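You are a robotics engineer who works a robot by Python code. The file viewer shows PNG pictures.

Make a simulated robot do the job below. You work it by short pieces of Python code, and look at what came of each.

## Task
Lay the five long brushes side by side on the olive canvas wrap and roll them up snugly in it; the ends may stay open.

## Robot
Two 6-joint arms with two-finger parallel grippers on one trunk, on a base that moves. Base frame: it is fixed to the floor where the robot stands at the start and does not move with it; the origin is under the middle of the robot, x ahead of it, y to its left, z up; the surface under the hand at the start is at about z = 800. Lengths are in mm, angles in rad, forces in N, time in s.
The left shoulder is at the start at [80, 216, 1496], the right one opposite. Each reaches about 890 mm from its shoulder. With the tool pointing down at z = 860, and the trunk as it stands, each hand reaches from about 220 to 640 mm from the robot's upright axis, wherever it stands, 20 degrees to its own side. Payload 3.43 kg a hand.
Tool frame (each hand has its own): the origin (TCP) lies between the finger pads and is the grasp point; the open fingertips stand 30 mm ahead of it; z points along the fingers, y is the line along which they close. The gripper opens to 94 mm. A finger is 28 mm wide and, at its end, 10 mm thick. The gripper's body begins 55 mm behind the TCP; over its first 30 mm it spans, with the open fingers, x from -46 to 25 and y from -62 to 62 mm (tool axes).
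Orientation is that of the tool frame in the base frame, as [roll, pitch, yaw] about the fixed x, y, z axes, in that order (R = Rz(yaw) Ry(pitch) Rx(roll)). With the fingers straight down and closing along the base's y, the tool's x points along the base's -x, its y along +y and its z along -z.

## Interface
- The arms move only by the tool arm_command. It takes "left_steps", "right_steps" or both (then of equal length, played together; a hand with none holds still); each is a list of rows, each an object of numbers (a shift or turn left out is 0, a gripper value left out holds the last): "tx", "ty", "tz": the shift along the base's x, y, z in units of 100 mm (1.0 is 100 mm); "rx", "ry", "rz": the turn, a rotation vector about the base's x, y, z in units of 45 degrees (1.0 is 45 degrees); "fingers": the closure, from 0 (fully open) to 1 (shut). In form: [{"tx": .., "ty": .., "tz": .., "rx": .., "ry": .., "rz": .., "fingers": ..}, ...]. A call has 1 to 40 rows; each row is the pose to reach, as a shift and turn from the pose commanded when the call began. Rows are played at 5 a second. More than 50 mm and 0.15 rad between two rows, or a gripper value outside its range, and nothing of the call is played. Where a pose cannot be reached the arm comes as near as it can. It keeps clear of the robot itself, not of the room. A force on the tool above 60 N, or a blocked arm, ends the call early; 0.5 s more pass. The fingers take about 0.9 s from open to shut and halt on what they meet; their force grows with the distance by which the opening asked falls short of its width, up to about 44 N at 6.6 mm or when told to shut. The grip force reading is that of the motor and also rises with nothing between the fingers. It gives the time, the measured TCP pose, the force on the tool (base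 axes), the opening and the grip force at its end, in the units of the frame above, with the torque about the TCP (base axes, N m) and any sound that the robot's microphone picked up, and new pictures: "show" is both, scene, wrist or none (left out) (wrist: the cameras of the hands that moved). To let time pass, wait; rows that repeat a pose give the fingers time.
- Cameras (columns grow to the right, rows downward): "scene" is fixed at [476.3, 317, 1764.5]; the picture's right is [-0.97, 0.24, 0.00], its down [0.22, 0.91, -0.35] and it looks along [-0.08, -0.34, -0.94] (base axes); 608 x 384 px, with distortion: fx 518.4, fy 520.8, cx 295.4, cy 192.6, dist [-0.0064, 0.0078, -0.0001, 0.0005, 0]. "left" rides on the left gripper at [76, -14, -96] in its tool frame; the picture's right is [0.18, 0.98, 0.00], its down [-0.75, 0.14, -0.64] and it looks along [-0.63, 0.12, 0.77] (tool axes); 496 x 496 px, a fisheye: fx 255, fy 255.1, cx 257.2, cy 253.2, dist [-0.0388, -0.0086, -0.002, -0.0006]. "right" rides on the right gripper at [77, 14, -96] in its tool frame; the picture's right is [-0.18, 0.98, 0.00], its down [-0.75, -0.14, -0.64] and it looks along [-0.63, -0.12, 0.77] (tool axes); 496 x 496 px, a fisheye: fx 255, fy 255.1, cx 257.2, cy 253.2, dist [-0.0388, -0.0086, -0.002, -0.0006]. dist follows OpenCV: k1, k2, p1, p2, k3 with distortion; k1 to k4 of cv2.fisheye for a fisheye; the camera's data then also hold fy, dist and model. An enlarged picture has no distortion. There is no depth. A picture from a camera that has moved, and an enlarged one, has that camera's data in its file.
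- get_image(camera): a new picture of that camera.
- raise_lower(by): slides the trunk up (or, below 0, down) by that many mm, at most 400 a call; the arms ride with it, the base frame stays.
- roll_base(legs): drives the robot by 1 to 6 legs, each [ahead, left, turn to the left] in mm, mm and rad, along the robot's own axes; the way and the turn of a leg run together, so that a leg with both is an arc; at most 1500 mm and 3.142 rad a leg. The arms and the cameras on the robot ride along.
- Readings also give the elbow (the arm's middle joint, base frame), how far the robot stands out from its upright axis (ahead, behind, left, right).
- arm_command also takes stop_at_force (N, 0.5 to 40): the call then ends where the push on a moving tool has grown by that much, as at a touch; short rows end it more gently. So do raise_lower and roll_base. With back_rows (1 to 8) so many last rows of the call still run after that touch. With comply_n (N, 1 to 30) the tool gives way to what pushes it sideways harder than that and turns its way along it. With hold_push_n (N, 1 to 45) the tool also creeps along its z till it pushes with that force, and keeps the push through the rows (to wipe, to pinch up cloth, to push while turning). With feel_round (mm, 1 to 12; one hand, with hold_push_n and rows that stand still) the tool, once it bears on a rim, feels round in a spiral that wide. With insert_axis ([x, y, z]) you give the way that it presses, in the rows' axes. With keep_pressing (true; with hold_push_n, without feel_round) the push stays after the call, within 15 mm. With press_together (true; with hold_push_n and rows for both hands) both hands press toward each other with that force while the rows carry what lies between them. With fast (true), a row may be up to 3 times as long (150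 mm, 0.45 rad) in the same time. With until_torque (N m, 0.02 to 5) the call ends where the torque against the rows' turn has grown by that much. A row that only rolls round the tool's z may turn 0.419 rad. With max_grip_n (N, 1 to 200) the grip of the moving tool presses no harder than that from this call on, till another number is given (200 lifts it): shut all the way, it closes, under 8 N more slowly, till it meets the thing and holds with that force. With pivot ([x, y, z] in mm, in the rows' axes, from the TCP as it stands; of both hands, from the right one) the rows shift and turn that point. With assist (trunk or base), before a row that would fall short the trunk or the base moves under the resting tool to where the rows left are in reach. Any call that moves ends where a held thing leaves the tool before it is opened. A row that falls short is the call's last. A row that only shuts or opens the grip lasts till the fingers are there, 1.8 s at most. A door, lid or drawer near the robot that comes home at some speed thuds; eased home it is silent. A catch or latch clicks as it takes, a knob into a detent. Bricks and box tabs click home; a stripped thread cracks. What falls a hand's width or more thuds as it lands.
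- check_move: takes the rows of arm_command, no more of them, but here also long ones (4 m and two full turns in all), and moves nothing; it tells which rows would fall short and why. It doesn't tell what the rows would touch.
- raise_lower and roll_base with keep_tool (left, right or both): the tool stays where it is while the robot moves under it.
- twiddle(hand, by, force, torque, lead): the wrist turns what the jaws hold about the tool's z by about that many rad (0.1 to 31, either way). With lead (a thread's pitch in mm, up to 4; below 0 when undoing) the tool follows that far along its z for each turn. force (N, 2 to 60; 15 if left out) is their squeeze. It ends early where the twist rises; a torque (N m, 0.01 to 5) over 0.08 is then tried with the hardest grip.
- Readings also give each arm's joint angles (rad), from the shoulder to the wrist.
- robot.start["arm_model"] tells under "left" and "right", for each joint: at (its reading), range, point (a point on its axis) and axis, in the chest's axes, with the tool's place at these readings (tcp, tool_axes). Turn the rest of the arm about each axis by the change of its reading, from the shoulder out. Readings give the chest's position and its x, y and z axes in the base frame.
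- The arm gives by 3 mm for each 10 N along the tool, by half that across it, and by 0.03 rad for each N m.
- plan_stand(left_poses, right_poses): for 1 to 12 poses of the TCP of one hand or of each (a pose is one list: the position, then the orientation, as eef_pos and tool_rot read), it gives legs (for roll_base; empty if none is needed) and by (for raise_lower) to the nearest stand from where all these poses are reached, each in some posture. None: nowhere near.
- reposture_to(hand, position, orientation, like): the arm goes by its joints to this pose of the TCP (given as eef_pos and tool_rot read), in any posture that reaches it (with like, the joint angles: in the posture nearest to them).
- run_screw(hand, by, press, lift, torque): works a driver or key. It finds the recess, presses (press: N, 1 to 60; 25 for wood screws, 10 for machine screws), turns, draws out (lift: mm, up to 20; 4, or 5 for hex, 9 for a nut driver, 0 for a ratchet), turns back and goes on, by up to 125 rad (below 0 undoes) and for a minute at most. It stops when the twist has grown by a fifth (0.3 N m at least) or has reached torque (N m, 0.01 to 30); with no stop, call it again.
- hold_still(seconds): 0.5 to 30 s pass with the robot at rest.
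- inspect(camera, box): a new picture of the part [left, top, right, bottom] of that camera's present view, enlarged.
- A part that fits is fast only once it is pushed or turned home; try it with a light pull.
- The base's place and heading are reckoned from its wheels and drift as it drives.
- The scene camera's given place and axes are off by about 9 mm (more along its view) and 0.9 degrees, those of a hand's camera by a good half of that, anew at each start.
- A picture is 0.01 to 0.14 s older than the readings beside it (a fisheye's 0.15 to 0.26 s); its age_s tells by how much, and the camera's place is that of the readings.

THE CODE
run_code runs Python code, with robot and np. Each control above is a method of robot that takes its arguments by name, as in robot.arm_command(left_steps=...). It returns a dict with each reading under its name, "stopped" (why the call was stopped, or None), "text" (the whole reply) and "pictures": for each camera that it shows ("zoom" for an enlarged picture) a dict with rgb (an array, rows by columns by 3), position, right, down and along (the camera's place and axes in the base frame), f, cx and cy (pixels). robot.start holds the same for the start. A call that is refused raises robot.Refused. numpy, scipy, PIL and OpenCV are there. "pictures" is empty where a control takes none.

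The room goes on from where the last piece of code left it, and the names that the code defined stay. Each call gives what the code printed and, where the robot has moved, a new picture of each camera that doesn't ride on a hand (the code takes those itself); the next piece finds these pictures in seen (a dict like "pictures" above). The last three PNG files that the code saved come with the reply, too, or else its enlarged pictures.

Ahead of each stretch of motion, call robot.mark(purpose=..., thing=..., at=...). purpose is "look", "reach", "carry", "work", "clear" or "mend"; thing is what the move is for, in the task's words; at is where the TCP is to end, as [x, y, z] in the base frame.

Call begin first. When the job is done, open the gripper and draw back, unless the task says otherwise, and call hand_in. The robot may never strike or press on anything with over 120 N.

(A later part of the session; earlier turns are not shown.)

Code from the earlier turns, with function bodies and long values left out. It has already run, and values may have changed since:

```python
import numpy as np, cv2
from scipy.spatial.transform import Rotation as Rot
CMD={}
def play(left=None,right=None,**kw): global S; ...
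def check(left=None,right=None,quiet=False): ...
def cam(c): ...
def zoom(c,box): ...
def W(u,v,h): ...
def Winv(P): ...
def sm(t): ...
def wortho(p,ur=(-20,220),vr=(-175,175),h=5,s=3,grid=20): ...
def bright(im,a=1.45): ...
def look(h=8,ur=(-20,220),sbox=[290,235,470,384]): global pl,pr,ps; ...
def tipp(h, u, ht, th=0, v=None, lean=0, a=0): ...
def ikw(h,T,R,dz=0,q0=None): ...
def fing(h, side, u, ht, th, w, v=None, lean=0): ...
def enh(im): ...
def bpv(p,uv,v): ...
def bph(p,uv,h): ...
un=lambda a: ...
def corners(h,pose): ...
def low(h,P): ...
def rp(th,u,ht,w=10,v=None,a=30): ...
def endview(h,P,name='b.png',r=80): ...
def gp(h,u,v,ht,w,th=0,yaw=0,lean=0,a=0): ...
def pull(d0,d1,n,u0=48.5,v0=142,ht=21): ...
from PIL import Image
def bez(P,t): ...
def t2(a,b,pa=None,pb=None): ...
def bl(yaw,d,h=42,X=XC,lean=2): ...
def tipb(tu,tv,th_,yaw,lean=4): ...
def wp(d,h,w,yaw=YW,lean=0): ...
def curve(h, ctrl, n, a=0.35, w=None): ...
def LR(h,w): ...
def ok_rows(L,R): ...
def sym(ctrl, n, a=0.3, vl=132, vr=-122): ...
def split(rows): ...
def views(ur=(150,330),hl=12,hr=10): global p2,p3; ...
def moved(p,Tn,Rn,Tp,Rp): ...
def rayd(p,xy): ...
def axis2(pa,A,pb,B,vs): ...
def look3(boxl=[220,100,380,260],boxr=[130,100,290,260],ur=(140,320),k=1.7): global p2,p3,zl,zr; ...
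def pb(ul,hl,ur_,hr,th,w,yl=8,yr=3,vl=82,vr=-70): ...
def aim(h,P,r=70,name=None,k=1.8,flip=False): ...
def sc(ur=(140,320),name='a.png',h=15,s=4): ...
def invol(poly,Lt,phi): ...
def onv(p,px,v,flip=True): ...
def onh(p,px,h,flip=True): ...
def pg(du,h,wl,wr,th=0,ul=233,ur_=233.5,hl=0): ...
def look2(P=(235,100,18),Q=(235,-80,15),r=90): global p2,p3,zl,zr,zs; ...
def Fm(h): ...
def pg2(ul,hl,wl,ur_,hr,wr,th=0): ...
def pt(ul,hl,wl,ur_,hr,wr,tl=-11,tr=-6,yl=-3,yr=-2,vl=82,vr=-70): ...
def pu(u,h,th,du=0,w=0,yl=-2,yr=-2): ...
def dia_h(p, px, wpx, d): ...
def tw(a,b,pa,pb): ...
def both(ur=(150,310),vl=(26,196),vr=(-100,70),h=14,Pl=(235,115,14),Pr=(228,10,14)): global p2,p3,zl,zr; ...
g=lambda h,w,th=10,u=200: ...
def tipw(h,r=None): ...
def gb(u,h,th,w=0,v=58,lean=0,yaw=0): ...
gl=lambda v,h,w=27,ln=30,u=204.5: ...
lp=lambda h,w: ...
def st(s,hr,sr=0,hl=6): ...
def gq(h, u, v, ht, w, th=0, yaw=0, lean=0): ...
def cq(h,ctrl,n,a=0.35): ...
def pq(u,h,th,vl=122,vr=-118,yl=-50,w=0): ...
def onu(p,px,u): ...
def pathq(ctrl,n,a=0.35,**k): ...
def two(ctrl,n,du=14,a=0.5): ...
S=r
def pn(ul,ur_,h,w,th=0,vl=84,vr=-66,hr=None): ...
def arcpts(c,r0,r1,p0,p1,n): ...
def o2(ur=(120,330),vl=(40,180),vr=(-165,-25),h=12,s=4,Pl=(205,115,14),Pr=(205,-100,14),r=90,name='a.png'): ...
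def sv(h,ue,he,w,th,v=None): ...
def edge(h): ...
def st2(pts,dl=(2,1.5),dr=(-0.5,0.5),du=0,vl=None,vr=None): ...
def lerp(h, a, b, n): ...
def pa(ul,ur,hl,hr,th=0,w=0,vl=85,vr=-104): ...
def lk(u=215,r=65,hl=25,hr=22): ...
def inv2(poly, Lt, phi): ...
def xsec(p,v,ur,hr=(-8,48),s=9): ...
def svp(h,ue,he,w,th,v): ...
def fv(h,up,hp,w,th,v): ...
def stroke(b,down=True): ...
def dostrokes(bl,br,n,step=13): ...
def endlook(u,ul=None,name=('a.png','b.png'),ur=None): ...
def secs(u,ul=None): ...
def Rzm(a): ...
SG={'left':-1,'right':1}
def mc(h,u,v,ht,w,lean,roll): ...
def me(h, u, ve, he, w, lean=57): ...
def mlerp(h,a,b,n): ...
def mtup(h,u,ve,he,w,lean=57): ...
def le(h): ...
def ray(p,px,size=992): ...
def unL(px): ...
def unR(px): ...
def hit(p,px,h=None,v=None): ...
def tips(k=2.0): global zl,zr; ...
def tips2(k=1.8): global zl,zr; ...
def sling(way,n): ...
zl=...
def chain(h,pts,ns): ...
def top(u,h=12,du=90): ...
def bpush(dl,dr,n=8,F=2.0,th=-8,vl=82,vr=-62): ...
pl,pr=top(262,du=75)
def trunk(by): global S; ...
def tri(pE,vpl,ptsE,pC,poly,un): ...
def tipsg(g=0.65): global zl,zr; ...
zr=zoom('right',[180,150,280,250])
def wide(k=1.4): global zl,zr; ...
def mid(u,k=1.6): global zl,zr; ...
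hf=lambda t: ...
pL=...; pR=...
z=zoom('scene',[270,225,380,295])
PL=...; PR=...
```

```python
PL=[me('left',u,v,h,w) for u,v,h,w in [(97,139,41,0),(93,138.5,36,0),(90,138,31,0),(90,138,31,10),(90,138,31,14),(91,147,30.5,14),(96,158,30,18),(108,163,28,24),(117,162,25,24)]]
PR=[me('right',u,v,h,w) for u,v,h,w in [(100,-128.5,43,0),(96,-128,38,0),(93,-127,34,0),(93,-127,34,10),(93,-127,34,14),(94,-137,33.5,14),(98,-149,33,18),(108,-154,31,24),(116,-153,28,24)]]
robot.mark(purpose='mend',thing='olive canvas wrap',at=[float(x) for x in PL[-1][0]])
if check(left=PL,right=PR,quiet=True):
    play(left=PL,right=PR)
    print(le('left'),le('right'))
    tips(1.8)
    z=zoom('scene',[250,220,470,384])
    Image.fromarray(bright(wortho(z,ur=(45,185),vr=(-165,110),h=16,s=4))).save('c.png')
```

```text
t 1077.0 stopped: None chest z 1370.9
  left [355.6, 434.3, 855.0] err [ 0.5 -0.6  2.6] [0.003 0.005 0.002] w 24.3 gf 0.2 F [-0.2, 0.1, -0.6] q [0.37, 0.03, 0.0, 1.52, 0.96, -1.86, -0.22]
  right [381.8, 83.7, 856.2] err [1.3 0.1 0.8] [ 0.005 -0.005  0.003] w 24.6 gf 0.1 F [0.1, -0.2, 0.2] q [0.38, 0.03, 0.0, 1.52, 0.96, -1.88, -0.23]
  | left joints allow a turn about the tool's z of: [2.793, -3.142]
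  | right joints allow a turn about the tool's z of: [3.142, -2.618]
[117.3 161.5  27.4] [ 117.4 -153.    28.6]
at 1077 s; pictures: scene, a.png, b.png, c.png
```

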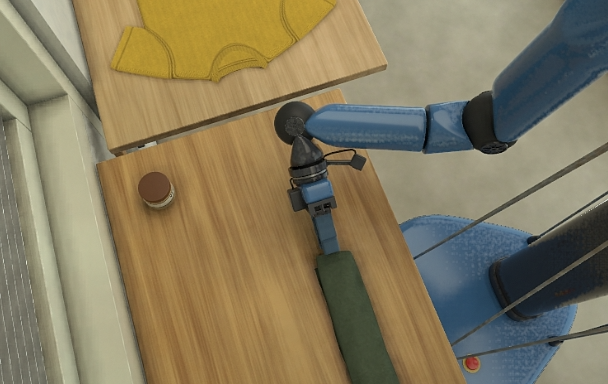

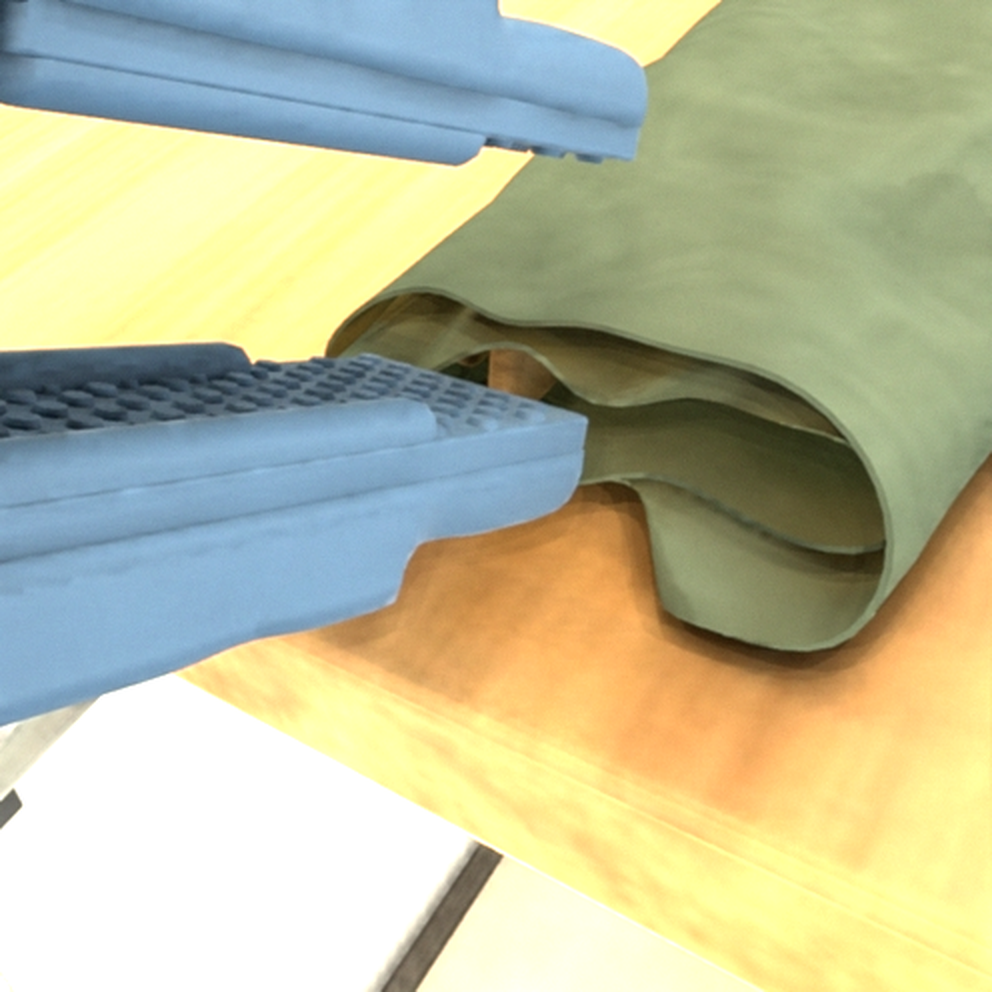

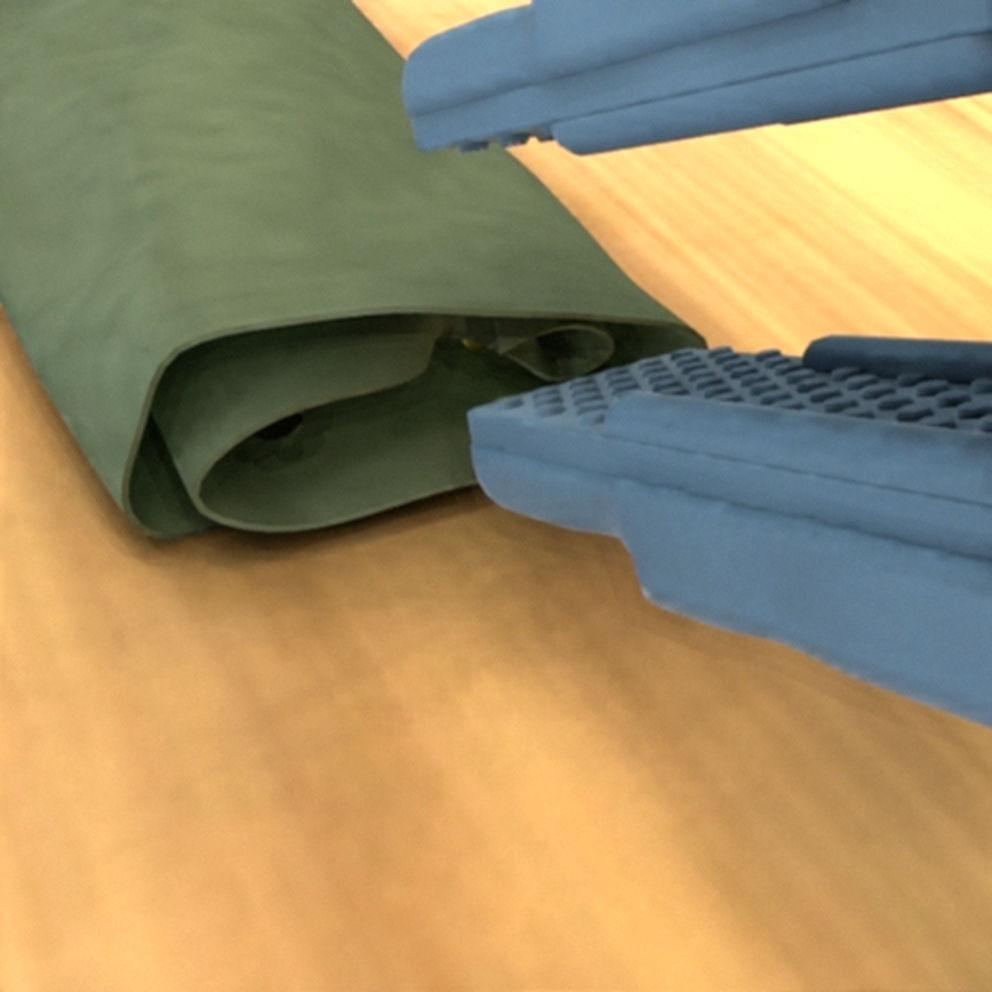

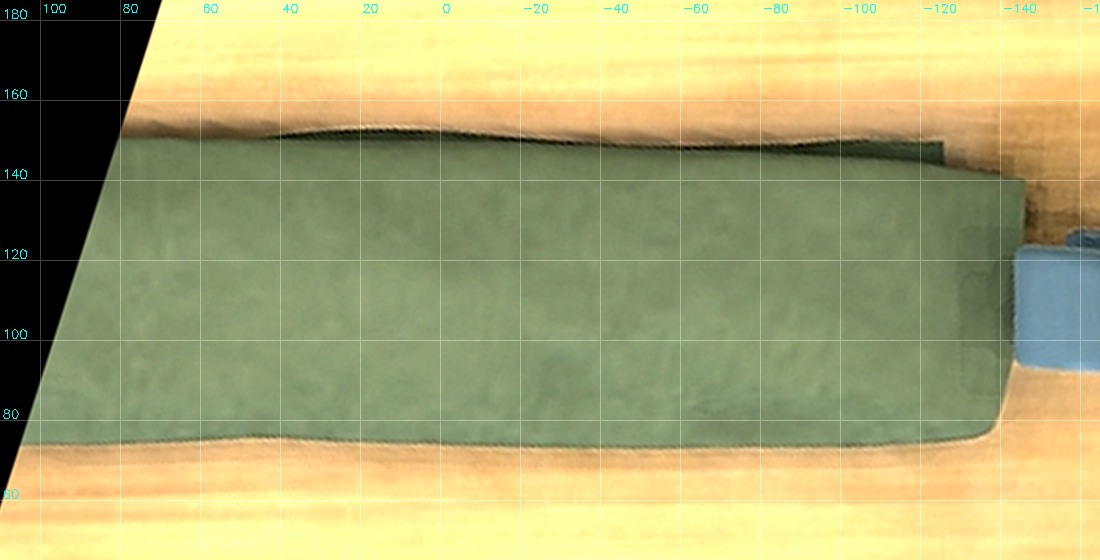

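```python
import inspect as _i
mid(115)
```

```text
at 1077 s; pictures: a.png, b.png, c.png
```

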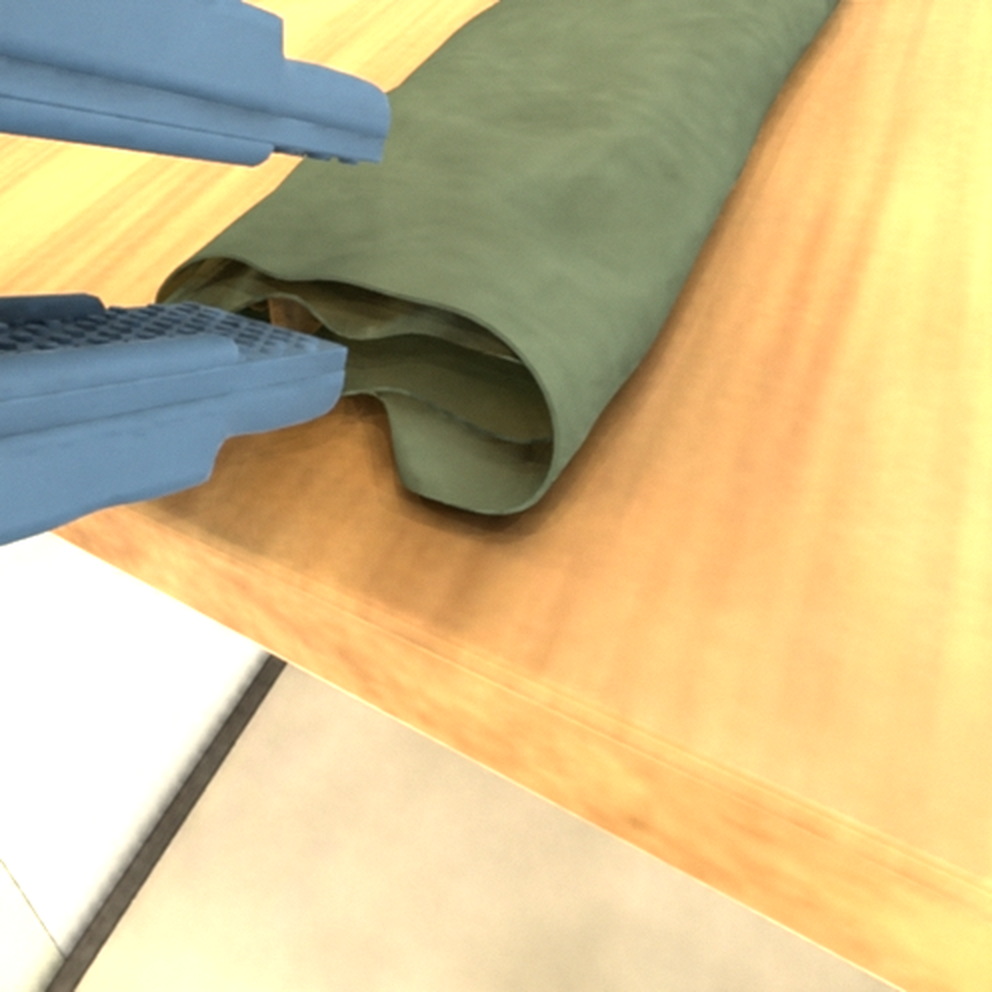

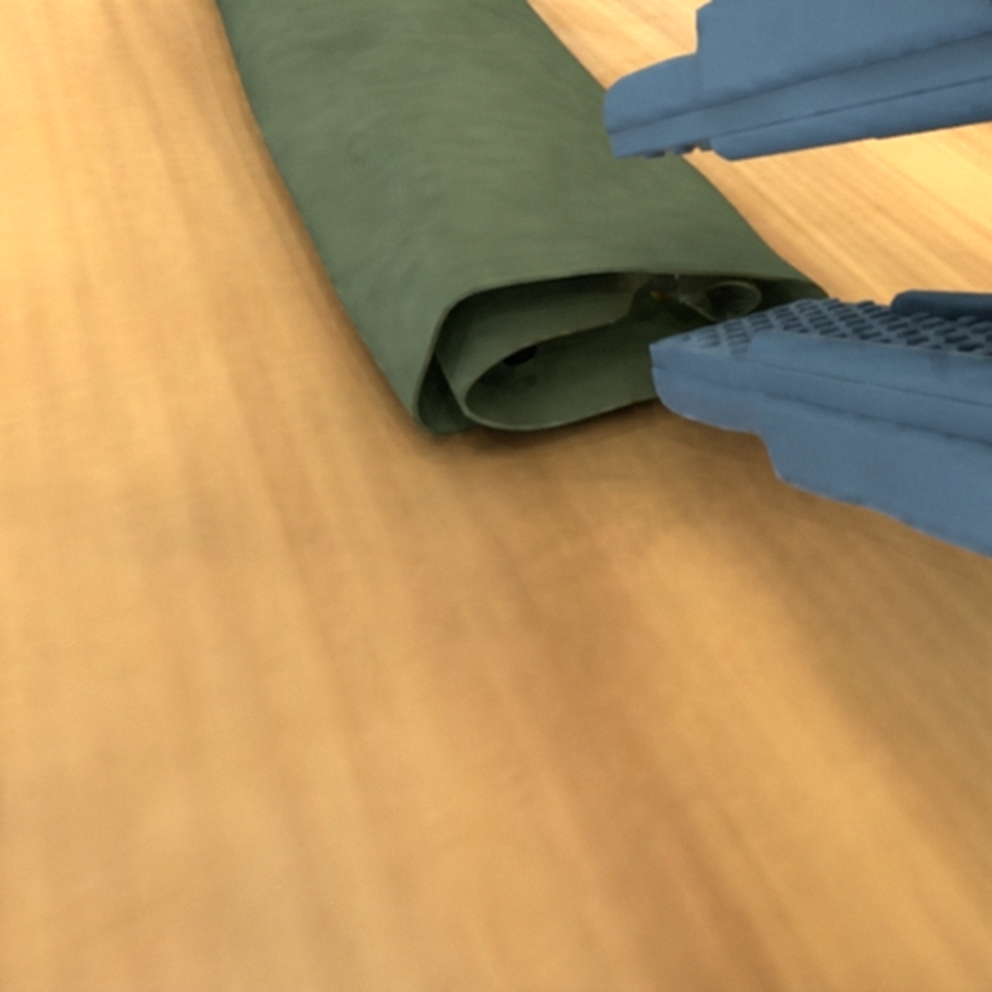

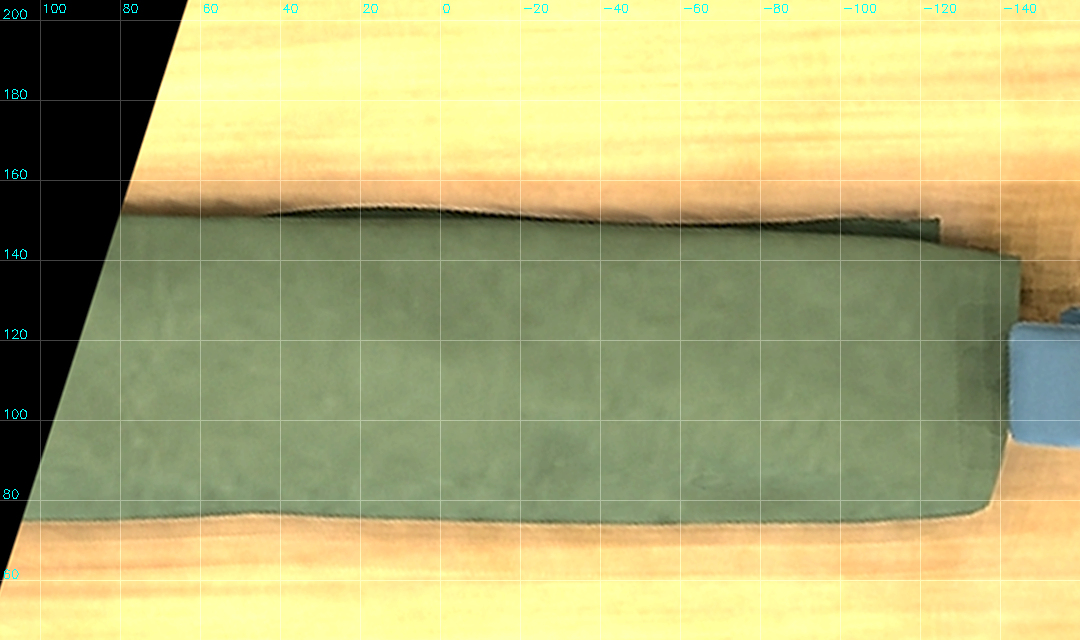

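```python
from scipy.spatial.transform import Slerp
def flow(h,pts,n,w1=None,R1=None,rs=(0.0,1.0)):
    # fingertip path through pts (u,v,h) from the present commanded pose; orientation slerps to R1
    T0,R0,w0=CMD[h]; p0=Winv(T0+R0[:,2]*30)
    way=np.vstack([p0,np.array(pts,float)]); d=np.r_[0,np.cumsum(np.linalg.norm(np.diff(way,axis=0),axis=1))]
    from scipy.interpolate import PchipInterpolator
    cs=PchipInterpolator(d,way); t=np.linspace(0,1,n+1)[1:]
    s=(t-np.sin(2*np.pi*t)/(2*np.pi)*0.6)
    R1=R0 if R1 is None else R1; w1=w0 if w1 is None else w1
    sl=Slerp([0,1],Rot.from_matrix([R0,R1])); out=[]
    for ti,si in zip(t,s):
        a=float(np.clip((ti-rs[0])/(rs[1]-rs[0]),0,1)); R=sl(a).as_matrix(); p=cs(si*d[-1])
        out.append([W(*p)-R[:,2]*30,R,w0+(w1-w0)*a])
    return out
VL,VR=48,-60
Rl=gp('left',172,VL,10,0,th=8)[1]; Rr=gp('right',172,VR,10,0,th=8)[1]
PL=flow('left',[(135,165,52),(168,110,60),(174,VL+6,35),(173,VL,9)],20,0,Rl,rs=(0.0,0.8))
PR=flow('right',[(135,-156,55),(168,-110,60),(174,VR-6,35),(173,VR,9)],20,0,Rr,rs=(0.0,0.8))
print(low('left',PL)); print(low('right',PR))
print([Winv(p[0]+p[1][:,2]*30).round(0).tolist() for p in PL])
print(check(left=PL+lerp('left',(173,VL,9,0,8,0),(105,VL,6,0,8,0),4),right=PR+lerp('right',(173,VR,9,0,8,0),(105,VR,6,0,8,0),4)))
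```

```text
[22.2, 26.5, 31.2, 36.1, 39.9, 43.0, 46.0, 48.8, 51.2, 52.8, 52.3, 48.9, 43.9, 38.5, 33.7, 28.8, 22.5, 17.0, 12.2, 8.0]
[25.0, 29.0, 33.3, 38.0, 42.2, 44.7, 47.1, 49.3, 51.3, 52.7, 52.5, 48.6, 42.8, 36.9, 31.8, 26.7, 21.0, 16.0, 11.8, 8.0]
[[120.0, 158.0, 38.0], [123.0, 160.0, 41.0], [126.0, 163.0, 45.0], [131.0, 164.0, 49.0], [136.0, 165.0, 52.0], [142.0, 162.0, 54.0], [149.0, 154.0, 56.0], [157.0, 141.0, 58.0], [163.0, 126.0, 59.0], [168.0, 111.0, 60.0], [170.0, 97.0, 58.0], [172.0, 82.0, 54.0], [173.0, 69.0, 48.0], [174.0, 60.0, 42.0], [174.0, 54.0, 36.0], [174.0, 52.0, 30.0], [174.0, 50.0, 23.0], [174.0, 49.0, 18.0], [173.0, 48.0, 13.0], [173.0, 48.0, 9.0]]
check 24 [(18.7, 0.109), (17.0, 0.109)] left hand would fall short: row 5, 6, 7, 8, 9, 10, 11 (row 5: joint 5 at its end (1 is at the shoulder); short by 7.0 mm and 0.105 rad; another posture of the arm reaches the last pose; with assist the robot looks for a place from which the rows are in reach)
right hand would fall short: row 5, 6, 7, 8, 9, 10, 11, 12 (row 5: joint 5 at its end (1 is at the shoulder); short by 8.0 mm and 0.105 rad; another posture of the arm reaches the last pose; with assist the robot looks for a place from which the rows are in reach)
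False
at 1077 s; pictures: scene
```

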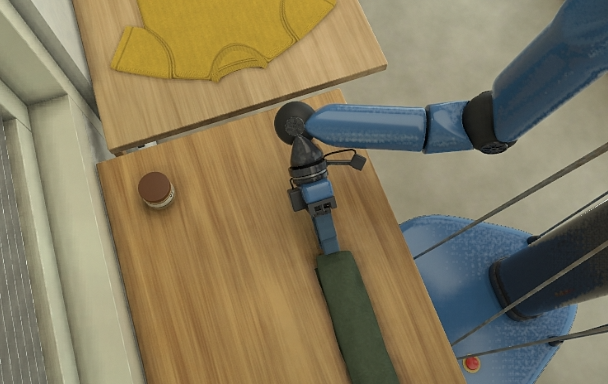

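```python
def ori(h,th,lean,roll): return gp(h,0,0,0,0,th=th,lean=lean)[1]@Rzm(np.radians(SG[h]*roll))
def flow2(h,pts,n,w1,keys,ease=0.6,wr=(0,0.8)):
    # keys: list of (t, th, lean, roll)
    T0,R0,w0=CMD[h]; p0=Winv(T0+R0[:,2]*30)
    way=np.vstack([p0,np.array(pts,float)]); d=np.r_[0,np.cumsum(np.linalg.norm(np.diff(way,axis=0),axis=1))]
    from scipy.interpolate import PchipInterpolator
    cs=PchipInterpolator(d,way); t=np.linspace(0,1,n+1)[1:]; s=(t-np.sin(2*np.pi*t)/(2*np.pi)*ease)
    K=np.array(keys,float); out=[]
    for ti,si in zip(t,s):
        R=ori(h,*[np.interp(ti,K[:,0],K[:,k]) for k in (1,2,3)]); p=cs(si*d[-1])
        a=float(np.clip((ti-wr[0])/(wr[1]-wr[0]),0,1))
        out.append([W(*p)-R[:,2]*30,R,w0+(w1-w0)*a])
    return out
keys=[(0,0,57,90),(0.27,0,52,45),(0.55,0,42,0),(0.9,8,0,0),(1,8,0,0)]
PL=flow2('left',[(135,165,52),(168,110,60),(174,VL+6,35),(173,VL,9)],22,0,keys)
PR=flow2('right',[(135,-156,55),(168,-110,60),(174,VR-6,35),(173,VR,9)],22,0,keys)
print(low('left',PL)); print(low('right',PR))
ok=check(left=PL+lerp('left',(173,VL,9,0,8,0),(105,VL,6,0,8,0),4),right=PR+lerp('right',(173,VR,9,0,8,0),(105,VR,6,0,8,0),4))
print(ok)
if ok:
    robot.mark(purpose='reach',thing='olive canvas wrap',at=[float(x) for x in PL[-1][0]])
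    play(left=PL,right=PR)
    print(tipw('left'),tipw('right'))
    aim('left',(150,VL+15,8),r=80,name='a.png'); aim('right',(150,VR-15,8),r=80,name='b.png')
```

```text
[20.6, 23.4, 26.9, 30.9, 34.6, 37.1, 39.9, 42.8, 45.4, 47.6, 49.3, 49.3, 46.4, 42.0, 37.2, 32.7, 28.8, 24.3, 20.0, 16.0, 11.8, 8.0]
[23.4, 25.8, 29.1, 32.8, 36.6, 39.2, 41.4, 43.7, 45.8, 47.7, 49.3, 49.4, 46.1, 41.1, 35.7, 30.9, 26.7, 22.4, 18.6, 15.2, 11.4, 8.0]
check 26 [(17.0, 0.133), (17.0, 0.133)] every row is in reach
True
t 1082.2 stopped: None chest z 1370.9
  left [425.4, 306.8, 841.4] err [ 0.3 -0.3  1.7] [ 0.003 -0.003  0.002] w 0.0 gf 34.3 F [-1.2, -1.3, -0.5] q [-0.39, 0.3, 0.0, 1.42, 0.05, -1.84, -1.17]
  right [431.5, 198.3, 839.0] err [-1.7 -1.2 -0.7] [0.002 0.001 0.002] w 0.0 gf 34.2 F [-0.2, 1.1, -0.7] q [-0.34, 0.27, 0.0, 1.45, 0.05, -1.85, -1.23]
  | left joints allow a turn about the tool's z of: [1.745, -2.618]
  | right joints allow a turn about the tool's z of: [2.618, -1.745]
[173.4  47.7  10.7] [171.2 -61.    8.3]
at 1082 s; pictures: scene, a.png, b.png
```

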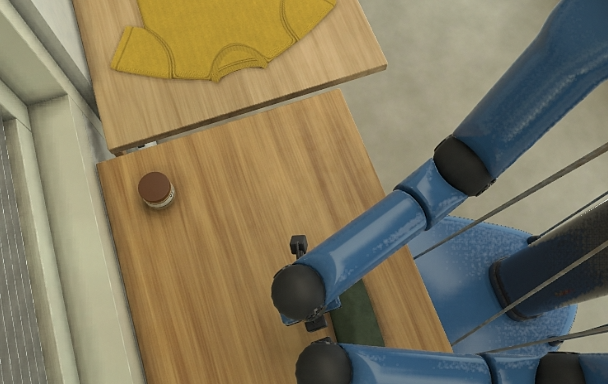

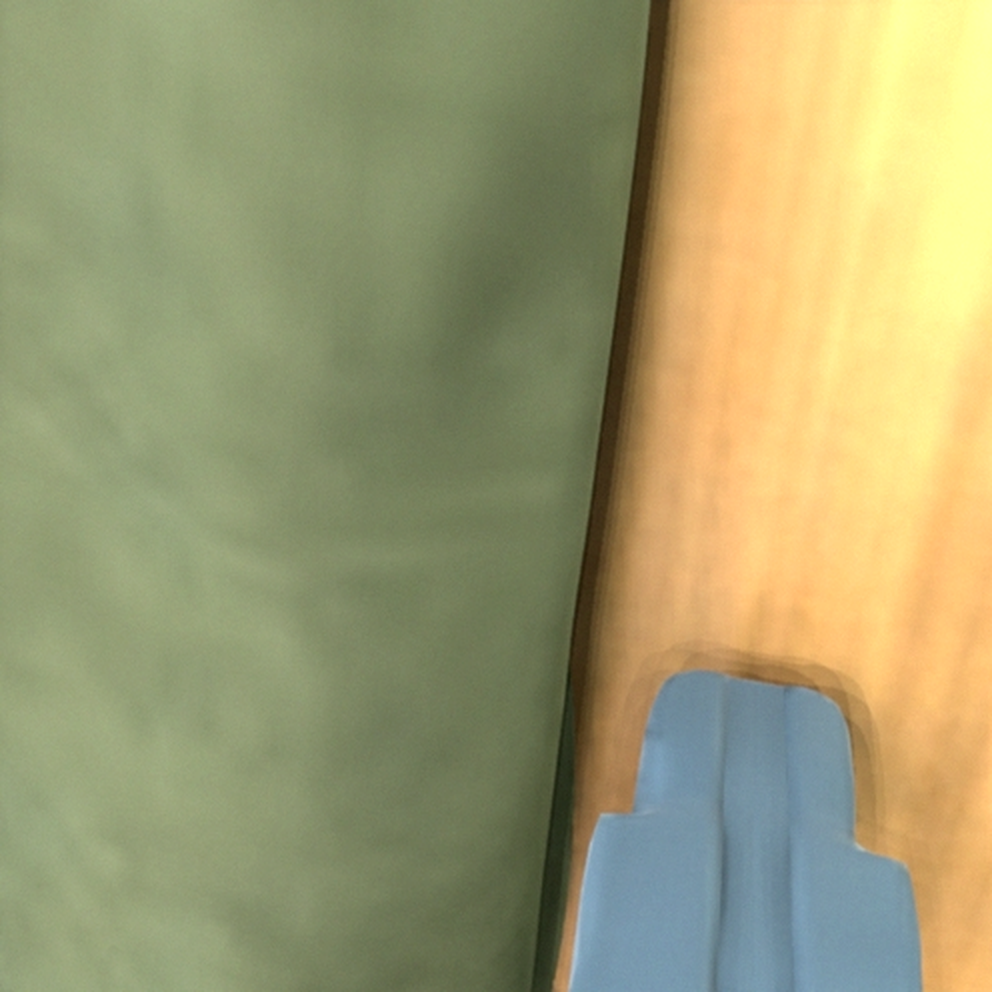

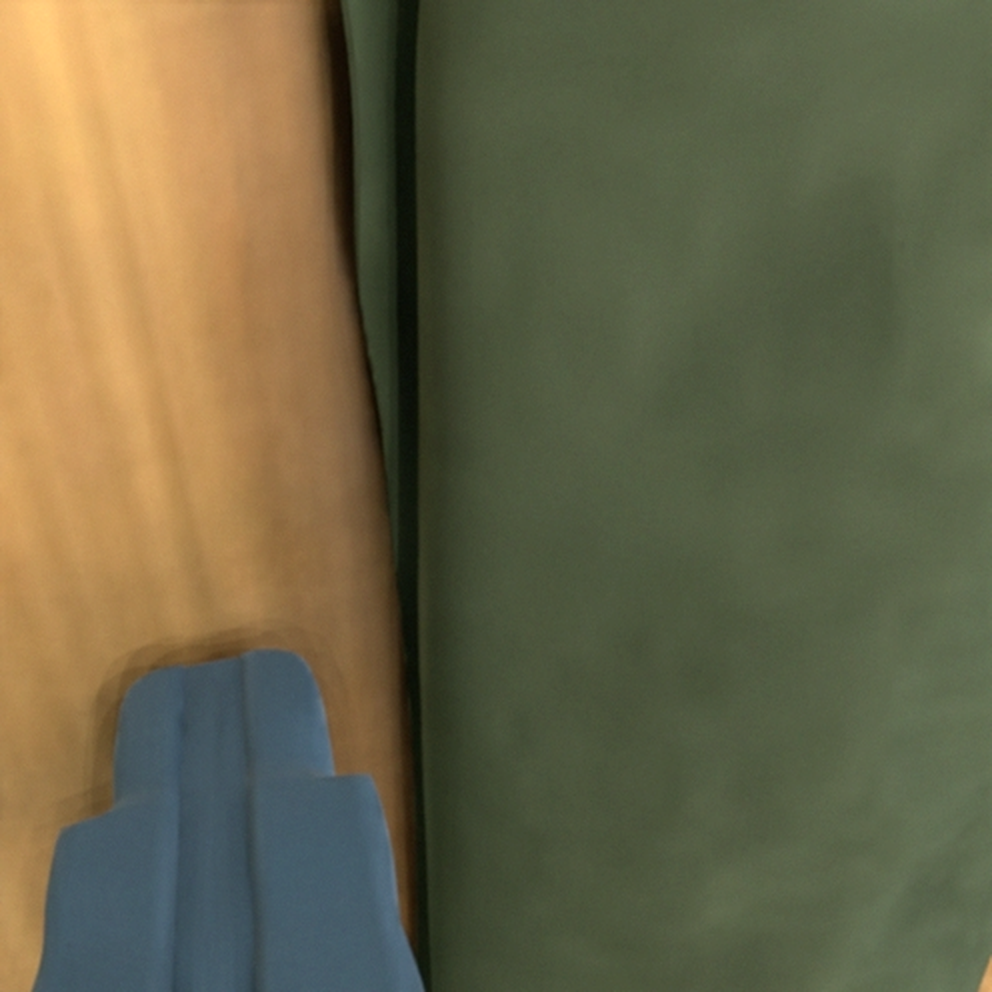

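```python
for h in ('left','right'):
    p=cam(h); print(h,Winv(np.array(p['position'])).round(0))
def both(ur=(50,200),h=14,s=4,name='a.png',r=170):
    global pl,pr
    pl=aim('left',(tipw('left')[0]-30,VL+20,10),r=r); pr=aim('right',(tipw('right')[0]-30,VR-20,10),r=r)
    A=wortho(pl,ur=ur,vr=(-10,170),h=h,s=s); B=wortho(pr,ur=ur,vr=(-160,-10),h=h,s=s)
    Image.fromarray(bright(np.hstack([A,B]),1.2)).save(name)
both()
Image.fromarray(np.hstack([bright(cam('left')['rgb']),bright(cam('right')['rgb'])])).save('b.png')
```

```text
left [176. 120. 130.]
right [ 181. -125.  127.]
at 1082 s; pictures: a.png, b.png
```

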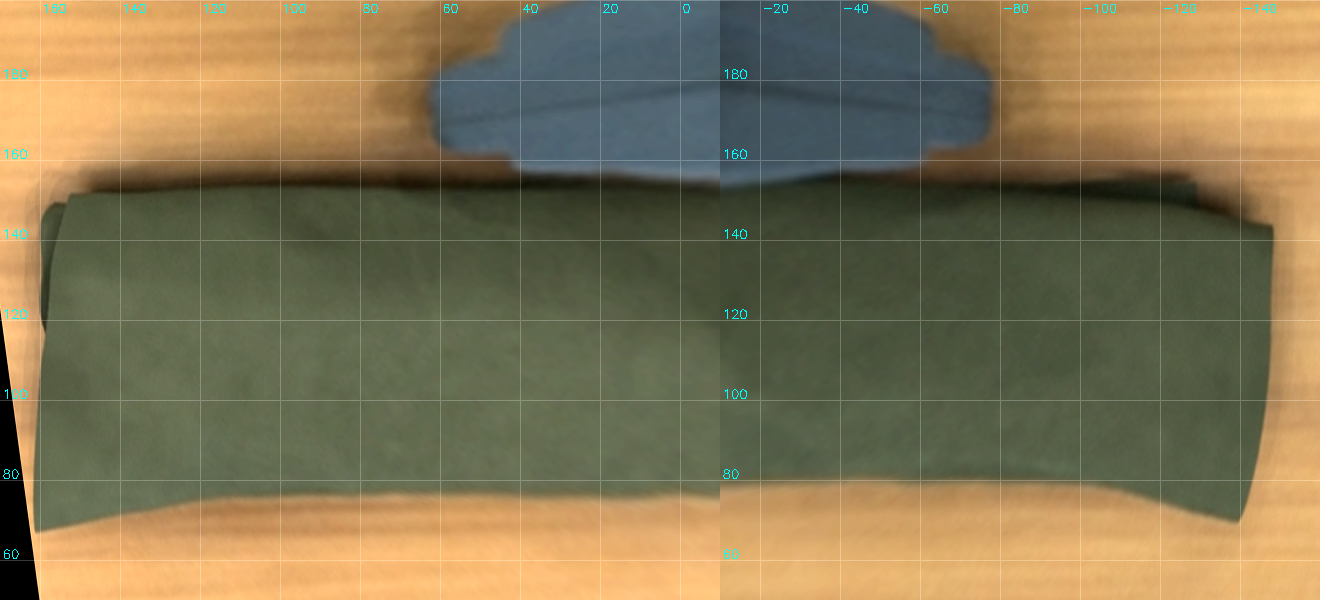

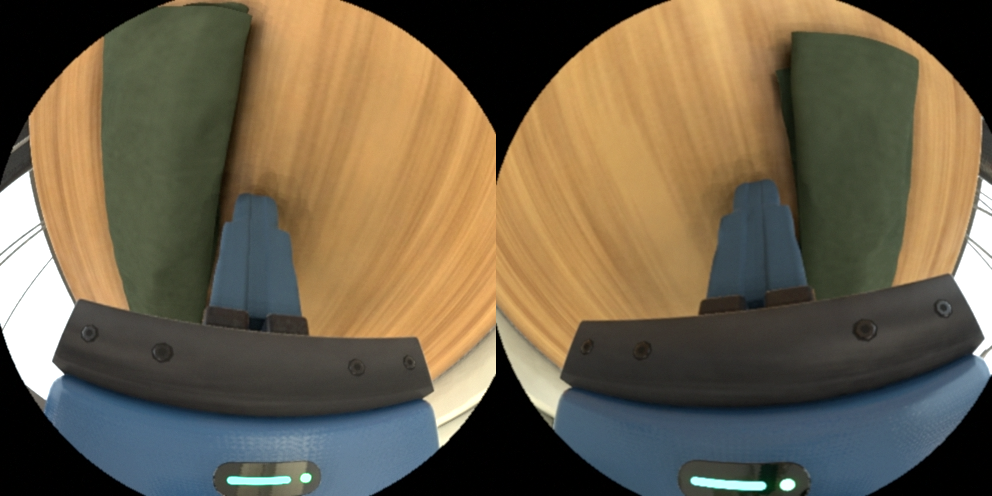

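```python
PL=flow2('left',[(166,VL,4.5),(155,VL,4.2),(141,VL,4.2)],10,0,[(0,8,0,0),(1,8,0,0)])
PR=flow2('right',[(167,VR,6.6),(156,VR,6.4),(142,VR,6.4)],10,0,[(0,8,0,0),(1,8,0,0)])
if check(left=PL,right=PR,quiet=True):
    robot.mark(purpose='work',thing='olive canvas wrap',at=[float(x) for x in PL[-1][0]])
    play(left=PL,right=PR); print(tipw('left'),tipw('right'))
    both(ur=(30,180),h=8)
    aim('left',(135,VL+30,8),r=110,name='b.png'); aim('right',(135,VR-30,8),r=110,name='c.png')
```

```text
t 1084.5 stopped: None chest z 1370.9
  left [394.9, 304.0, 836.5] err [ 1.7 -0.7  1.6] [ 0.003 -0.004  0.002] w 0.0 gf 34.2 F [0.4, 0.7, 0.0] q [-0.42, 0.21, 0.0, 1.53, 0.06, -1.86, -1.14]
  right [403.6, 196.3, 837.4] err [ 1.3 -0.8  0.3] [0.002 0.    0.002] w 0.0 gf 34.4 F [0.7, 0.2, 0.5] q [-0.36, 0.19, 0.0, 1.56, 0.05, -1.87, -1.2]
  | left joints allow a turn about the tool's z of: [1.745, -2.618]
  | right joints allow a turn about the tool's z of: [2.618, -1.745]
[142.8  47.2   5.8] [143.3 -60.9   6.7]
at 1085 s; pictures: scene, a.png, b.png, c.png
```

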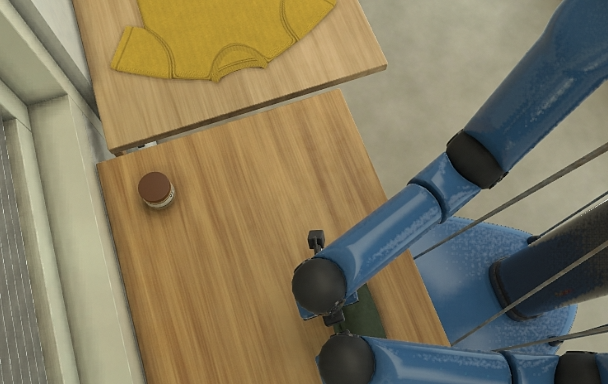

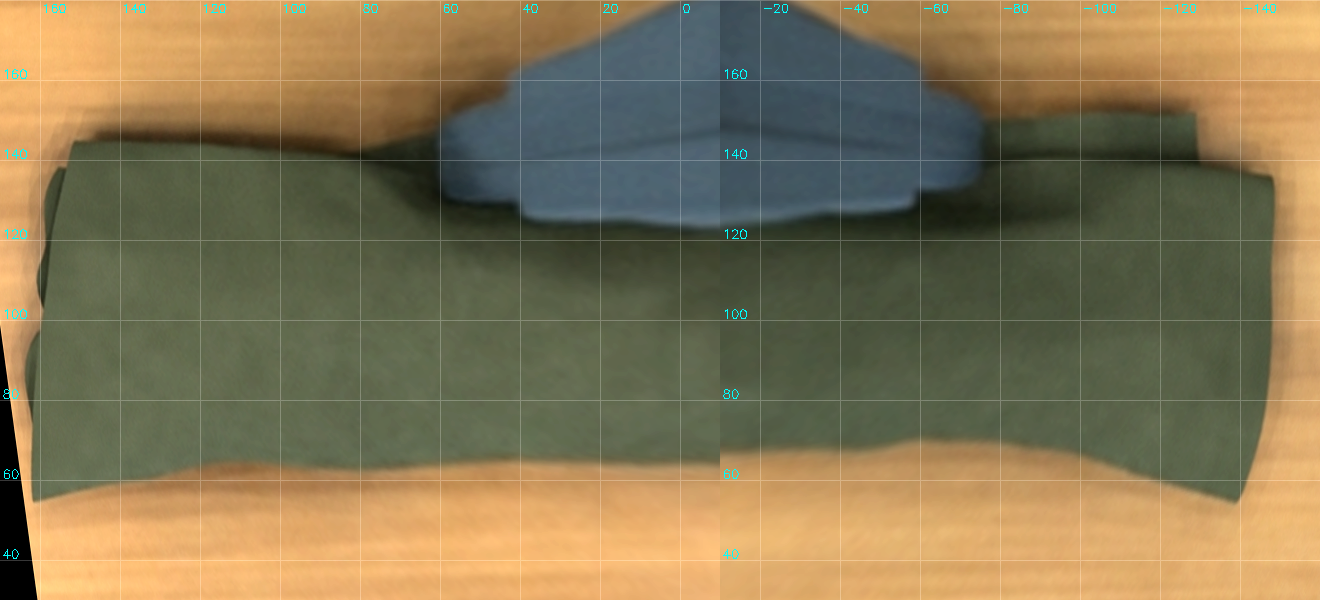

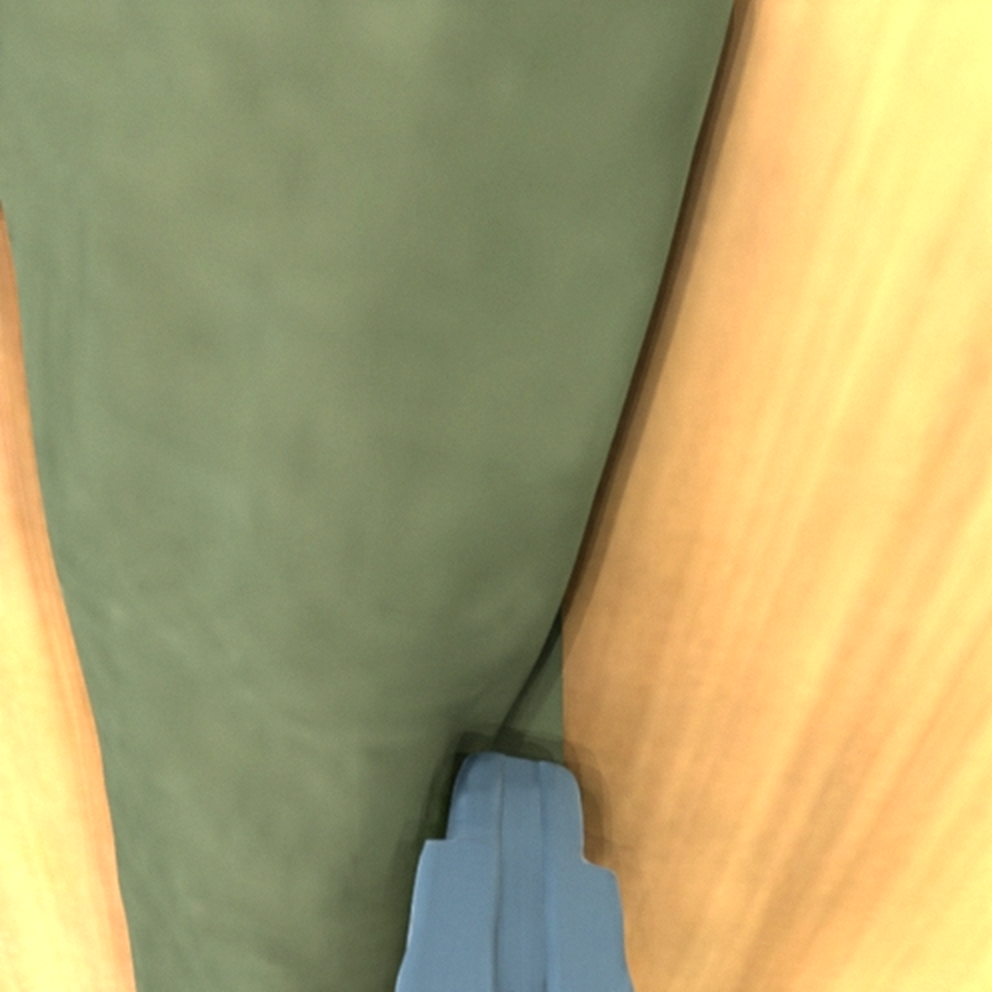

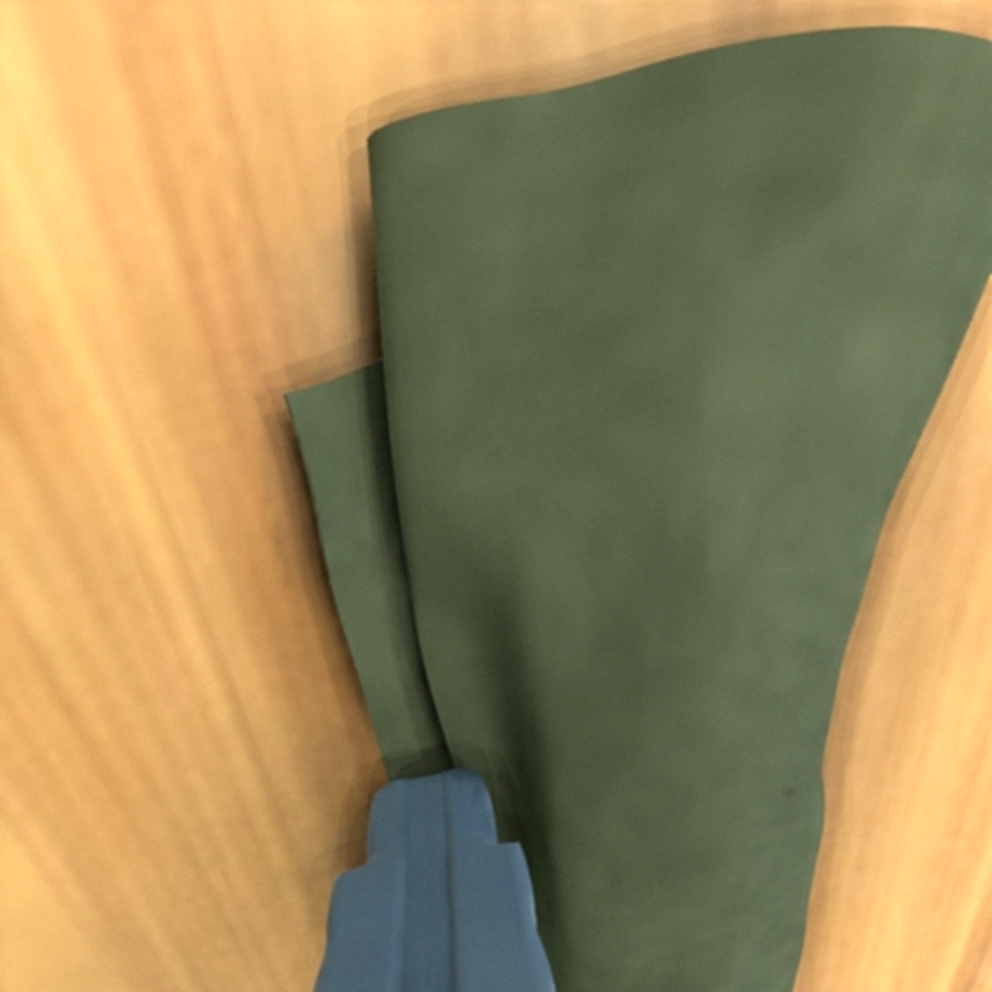

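```python
PL=flow2('left',[(134,VL,4.0),(127,VL,4.0)],6,0,[(0,8,0,0),(1,8,0,0)])
PR=flow2('right',[(135,VR,5.6),(128,VR,5.4)],6,0,[(0,8,0,0),(1,8,0,0)])
if check(left=PL,right=PR,quiet=True):
    robot.mark(purpose='work',thing='olive canvas wrap',at=[float(x) for x in PL[-1][0]])
    play(left=PL,right=PR); print(tipw('left'),tipw('right'))
    both(ur=(20,170),h=8)
    aim('left',(120,VL+30,8),r=110,name='b.png'); aim('right',(120,VR-30,8),r=110,name='c.png')
```

```text
t 1086.2 stopped: None chest z 1370.9
  left [379.1, 302.9, 837.5] err [-0.1 -0.8  2.8] [ 0.003 -0.004  0.002] w 0.0 gf 34.5 F [0.5, 0.2, 0.5] q [-0.43, 0.17, 0.0, 1.58, 0.06, -1.87, -1.12]
  right [388.4, 195.8, 835.7] err [ 0.1 -0.3 -0.4] [0.002 0.    0.002] w 0.0 gf 33.9 F [1.2, -0.3, -0.2] q [-0.37, 0.15, 0.0, 1.6, 0.06, -1.88, -1.19]
  | left joints allow a turn about the tool's z of: [1.745, -2.618]
  | right joints allow a turn about the tool's z of: [2.618, -1.745]
[127.   47.3   6.8] [128.1 -60.2   5. ]
at 1086 s; pictures: scene, a.png, b.png, c.png
```

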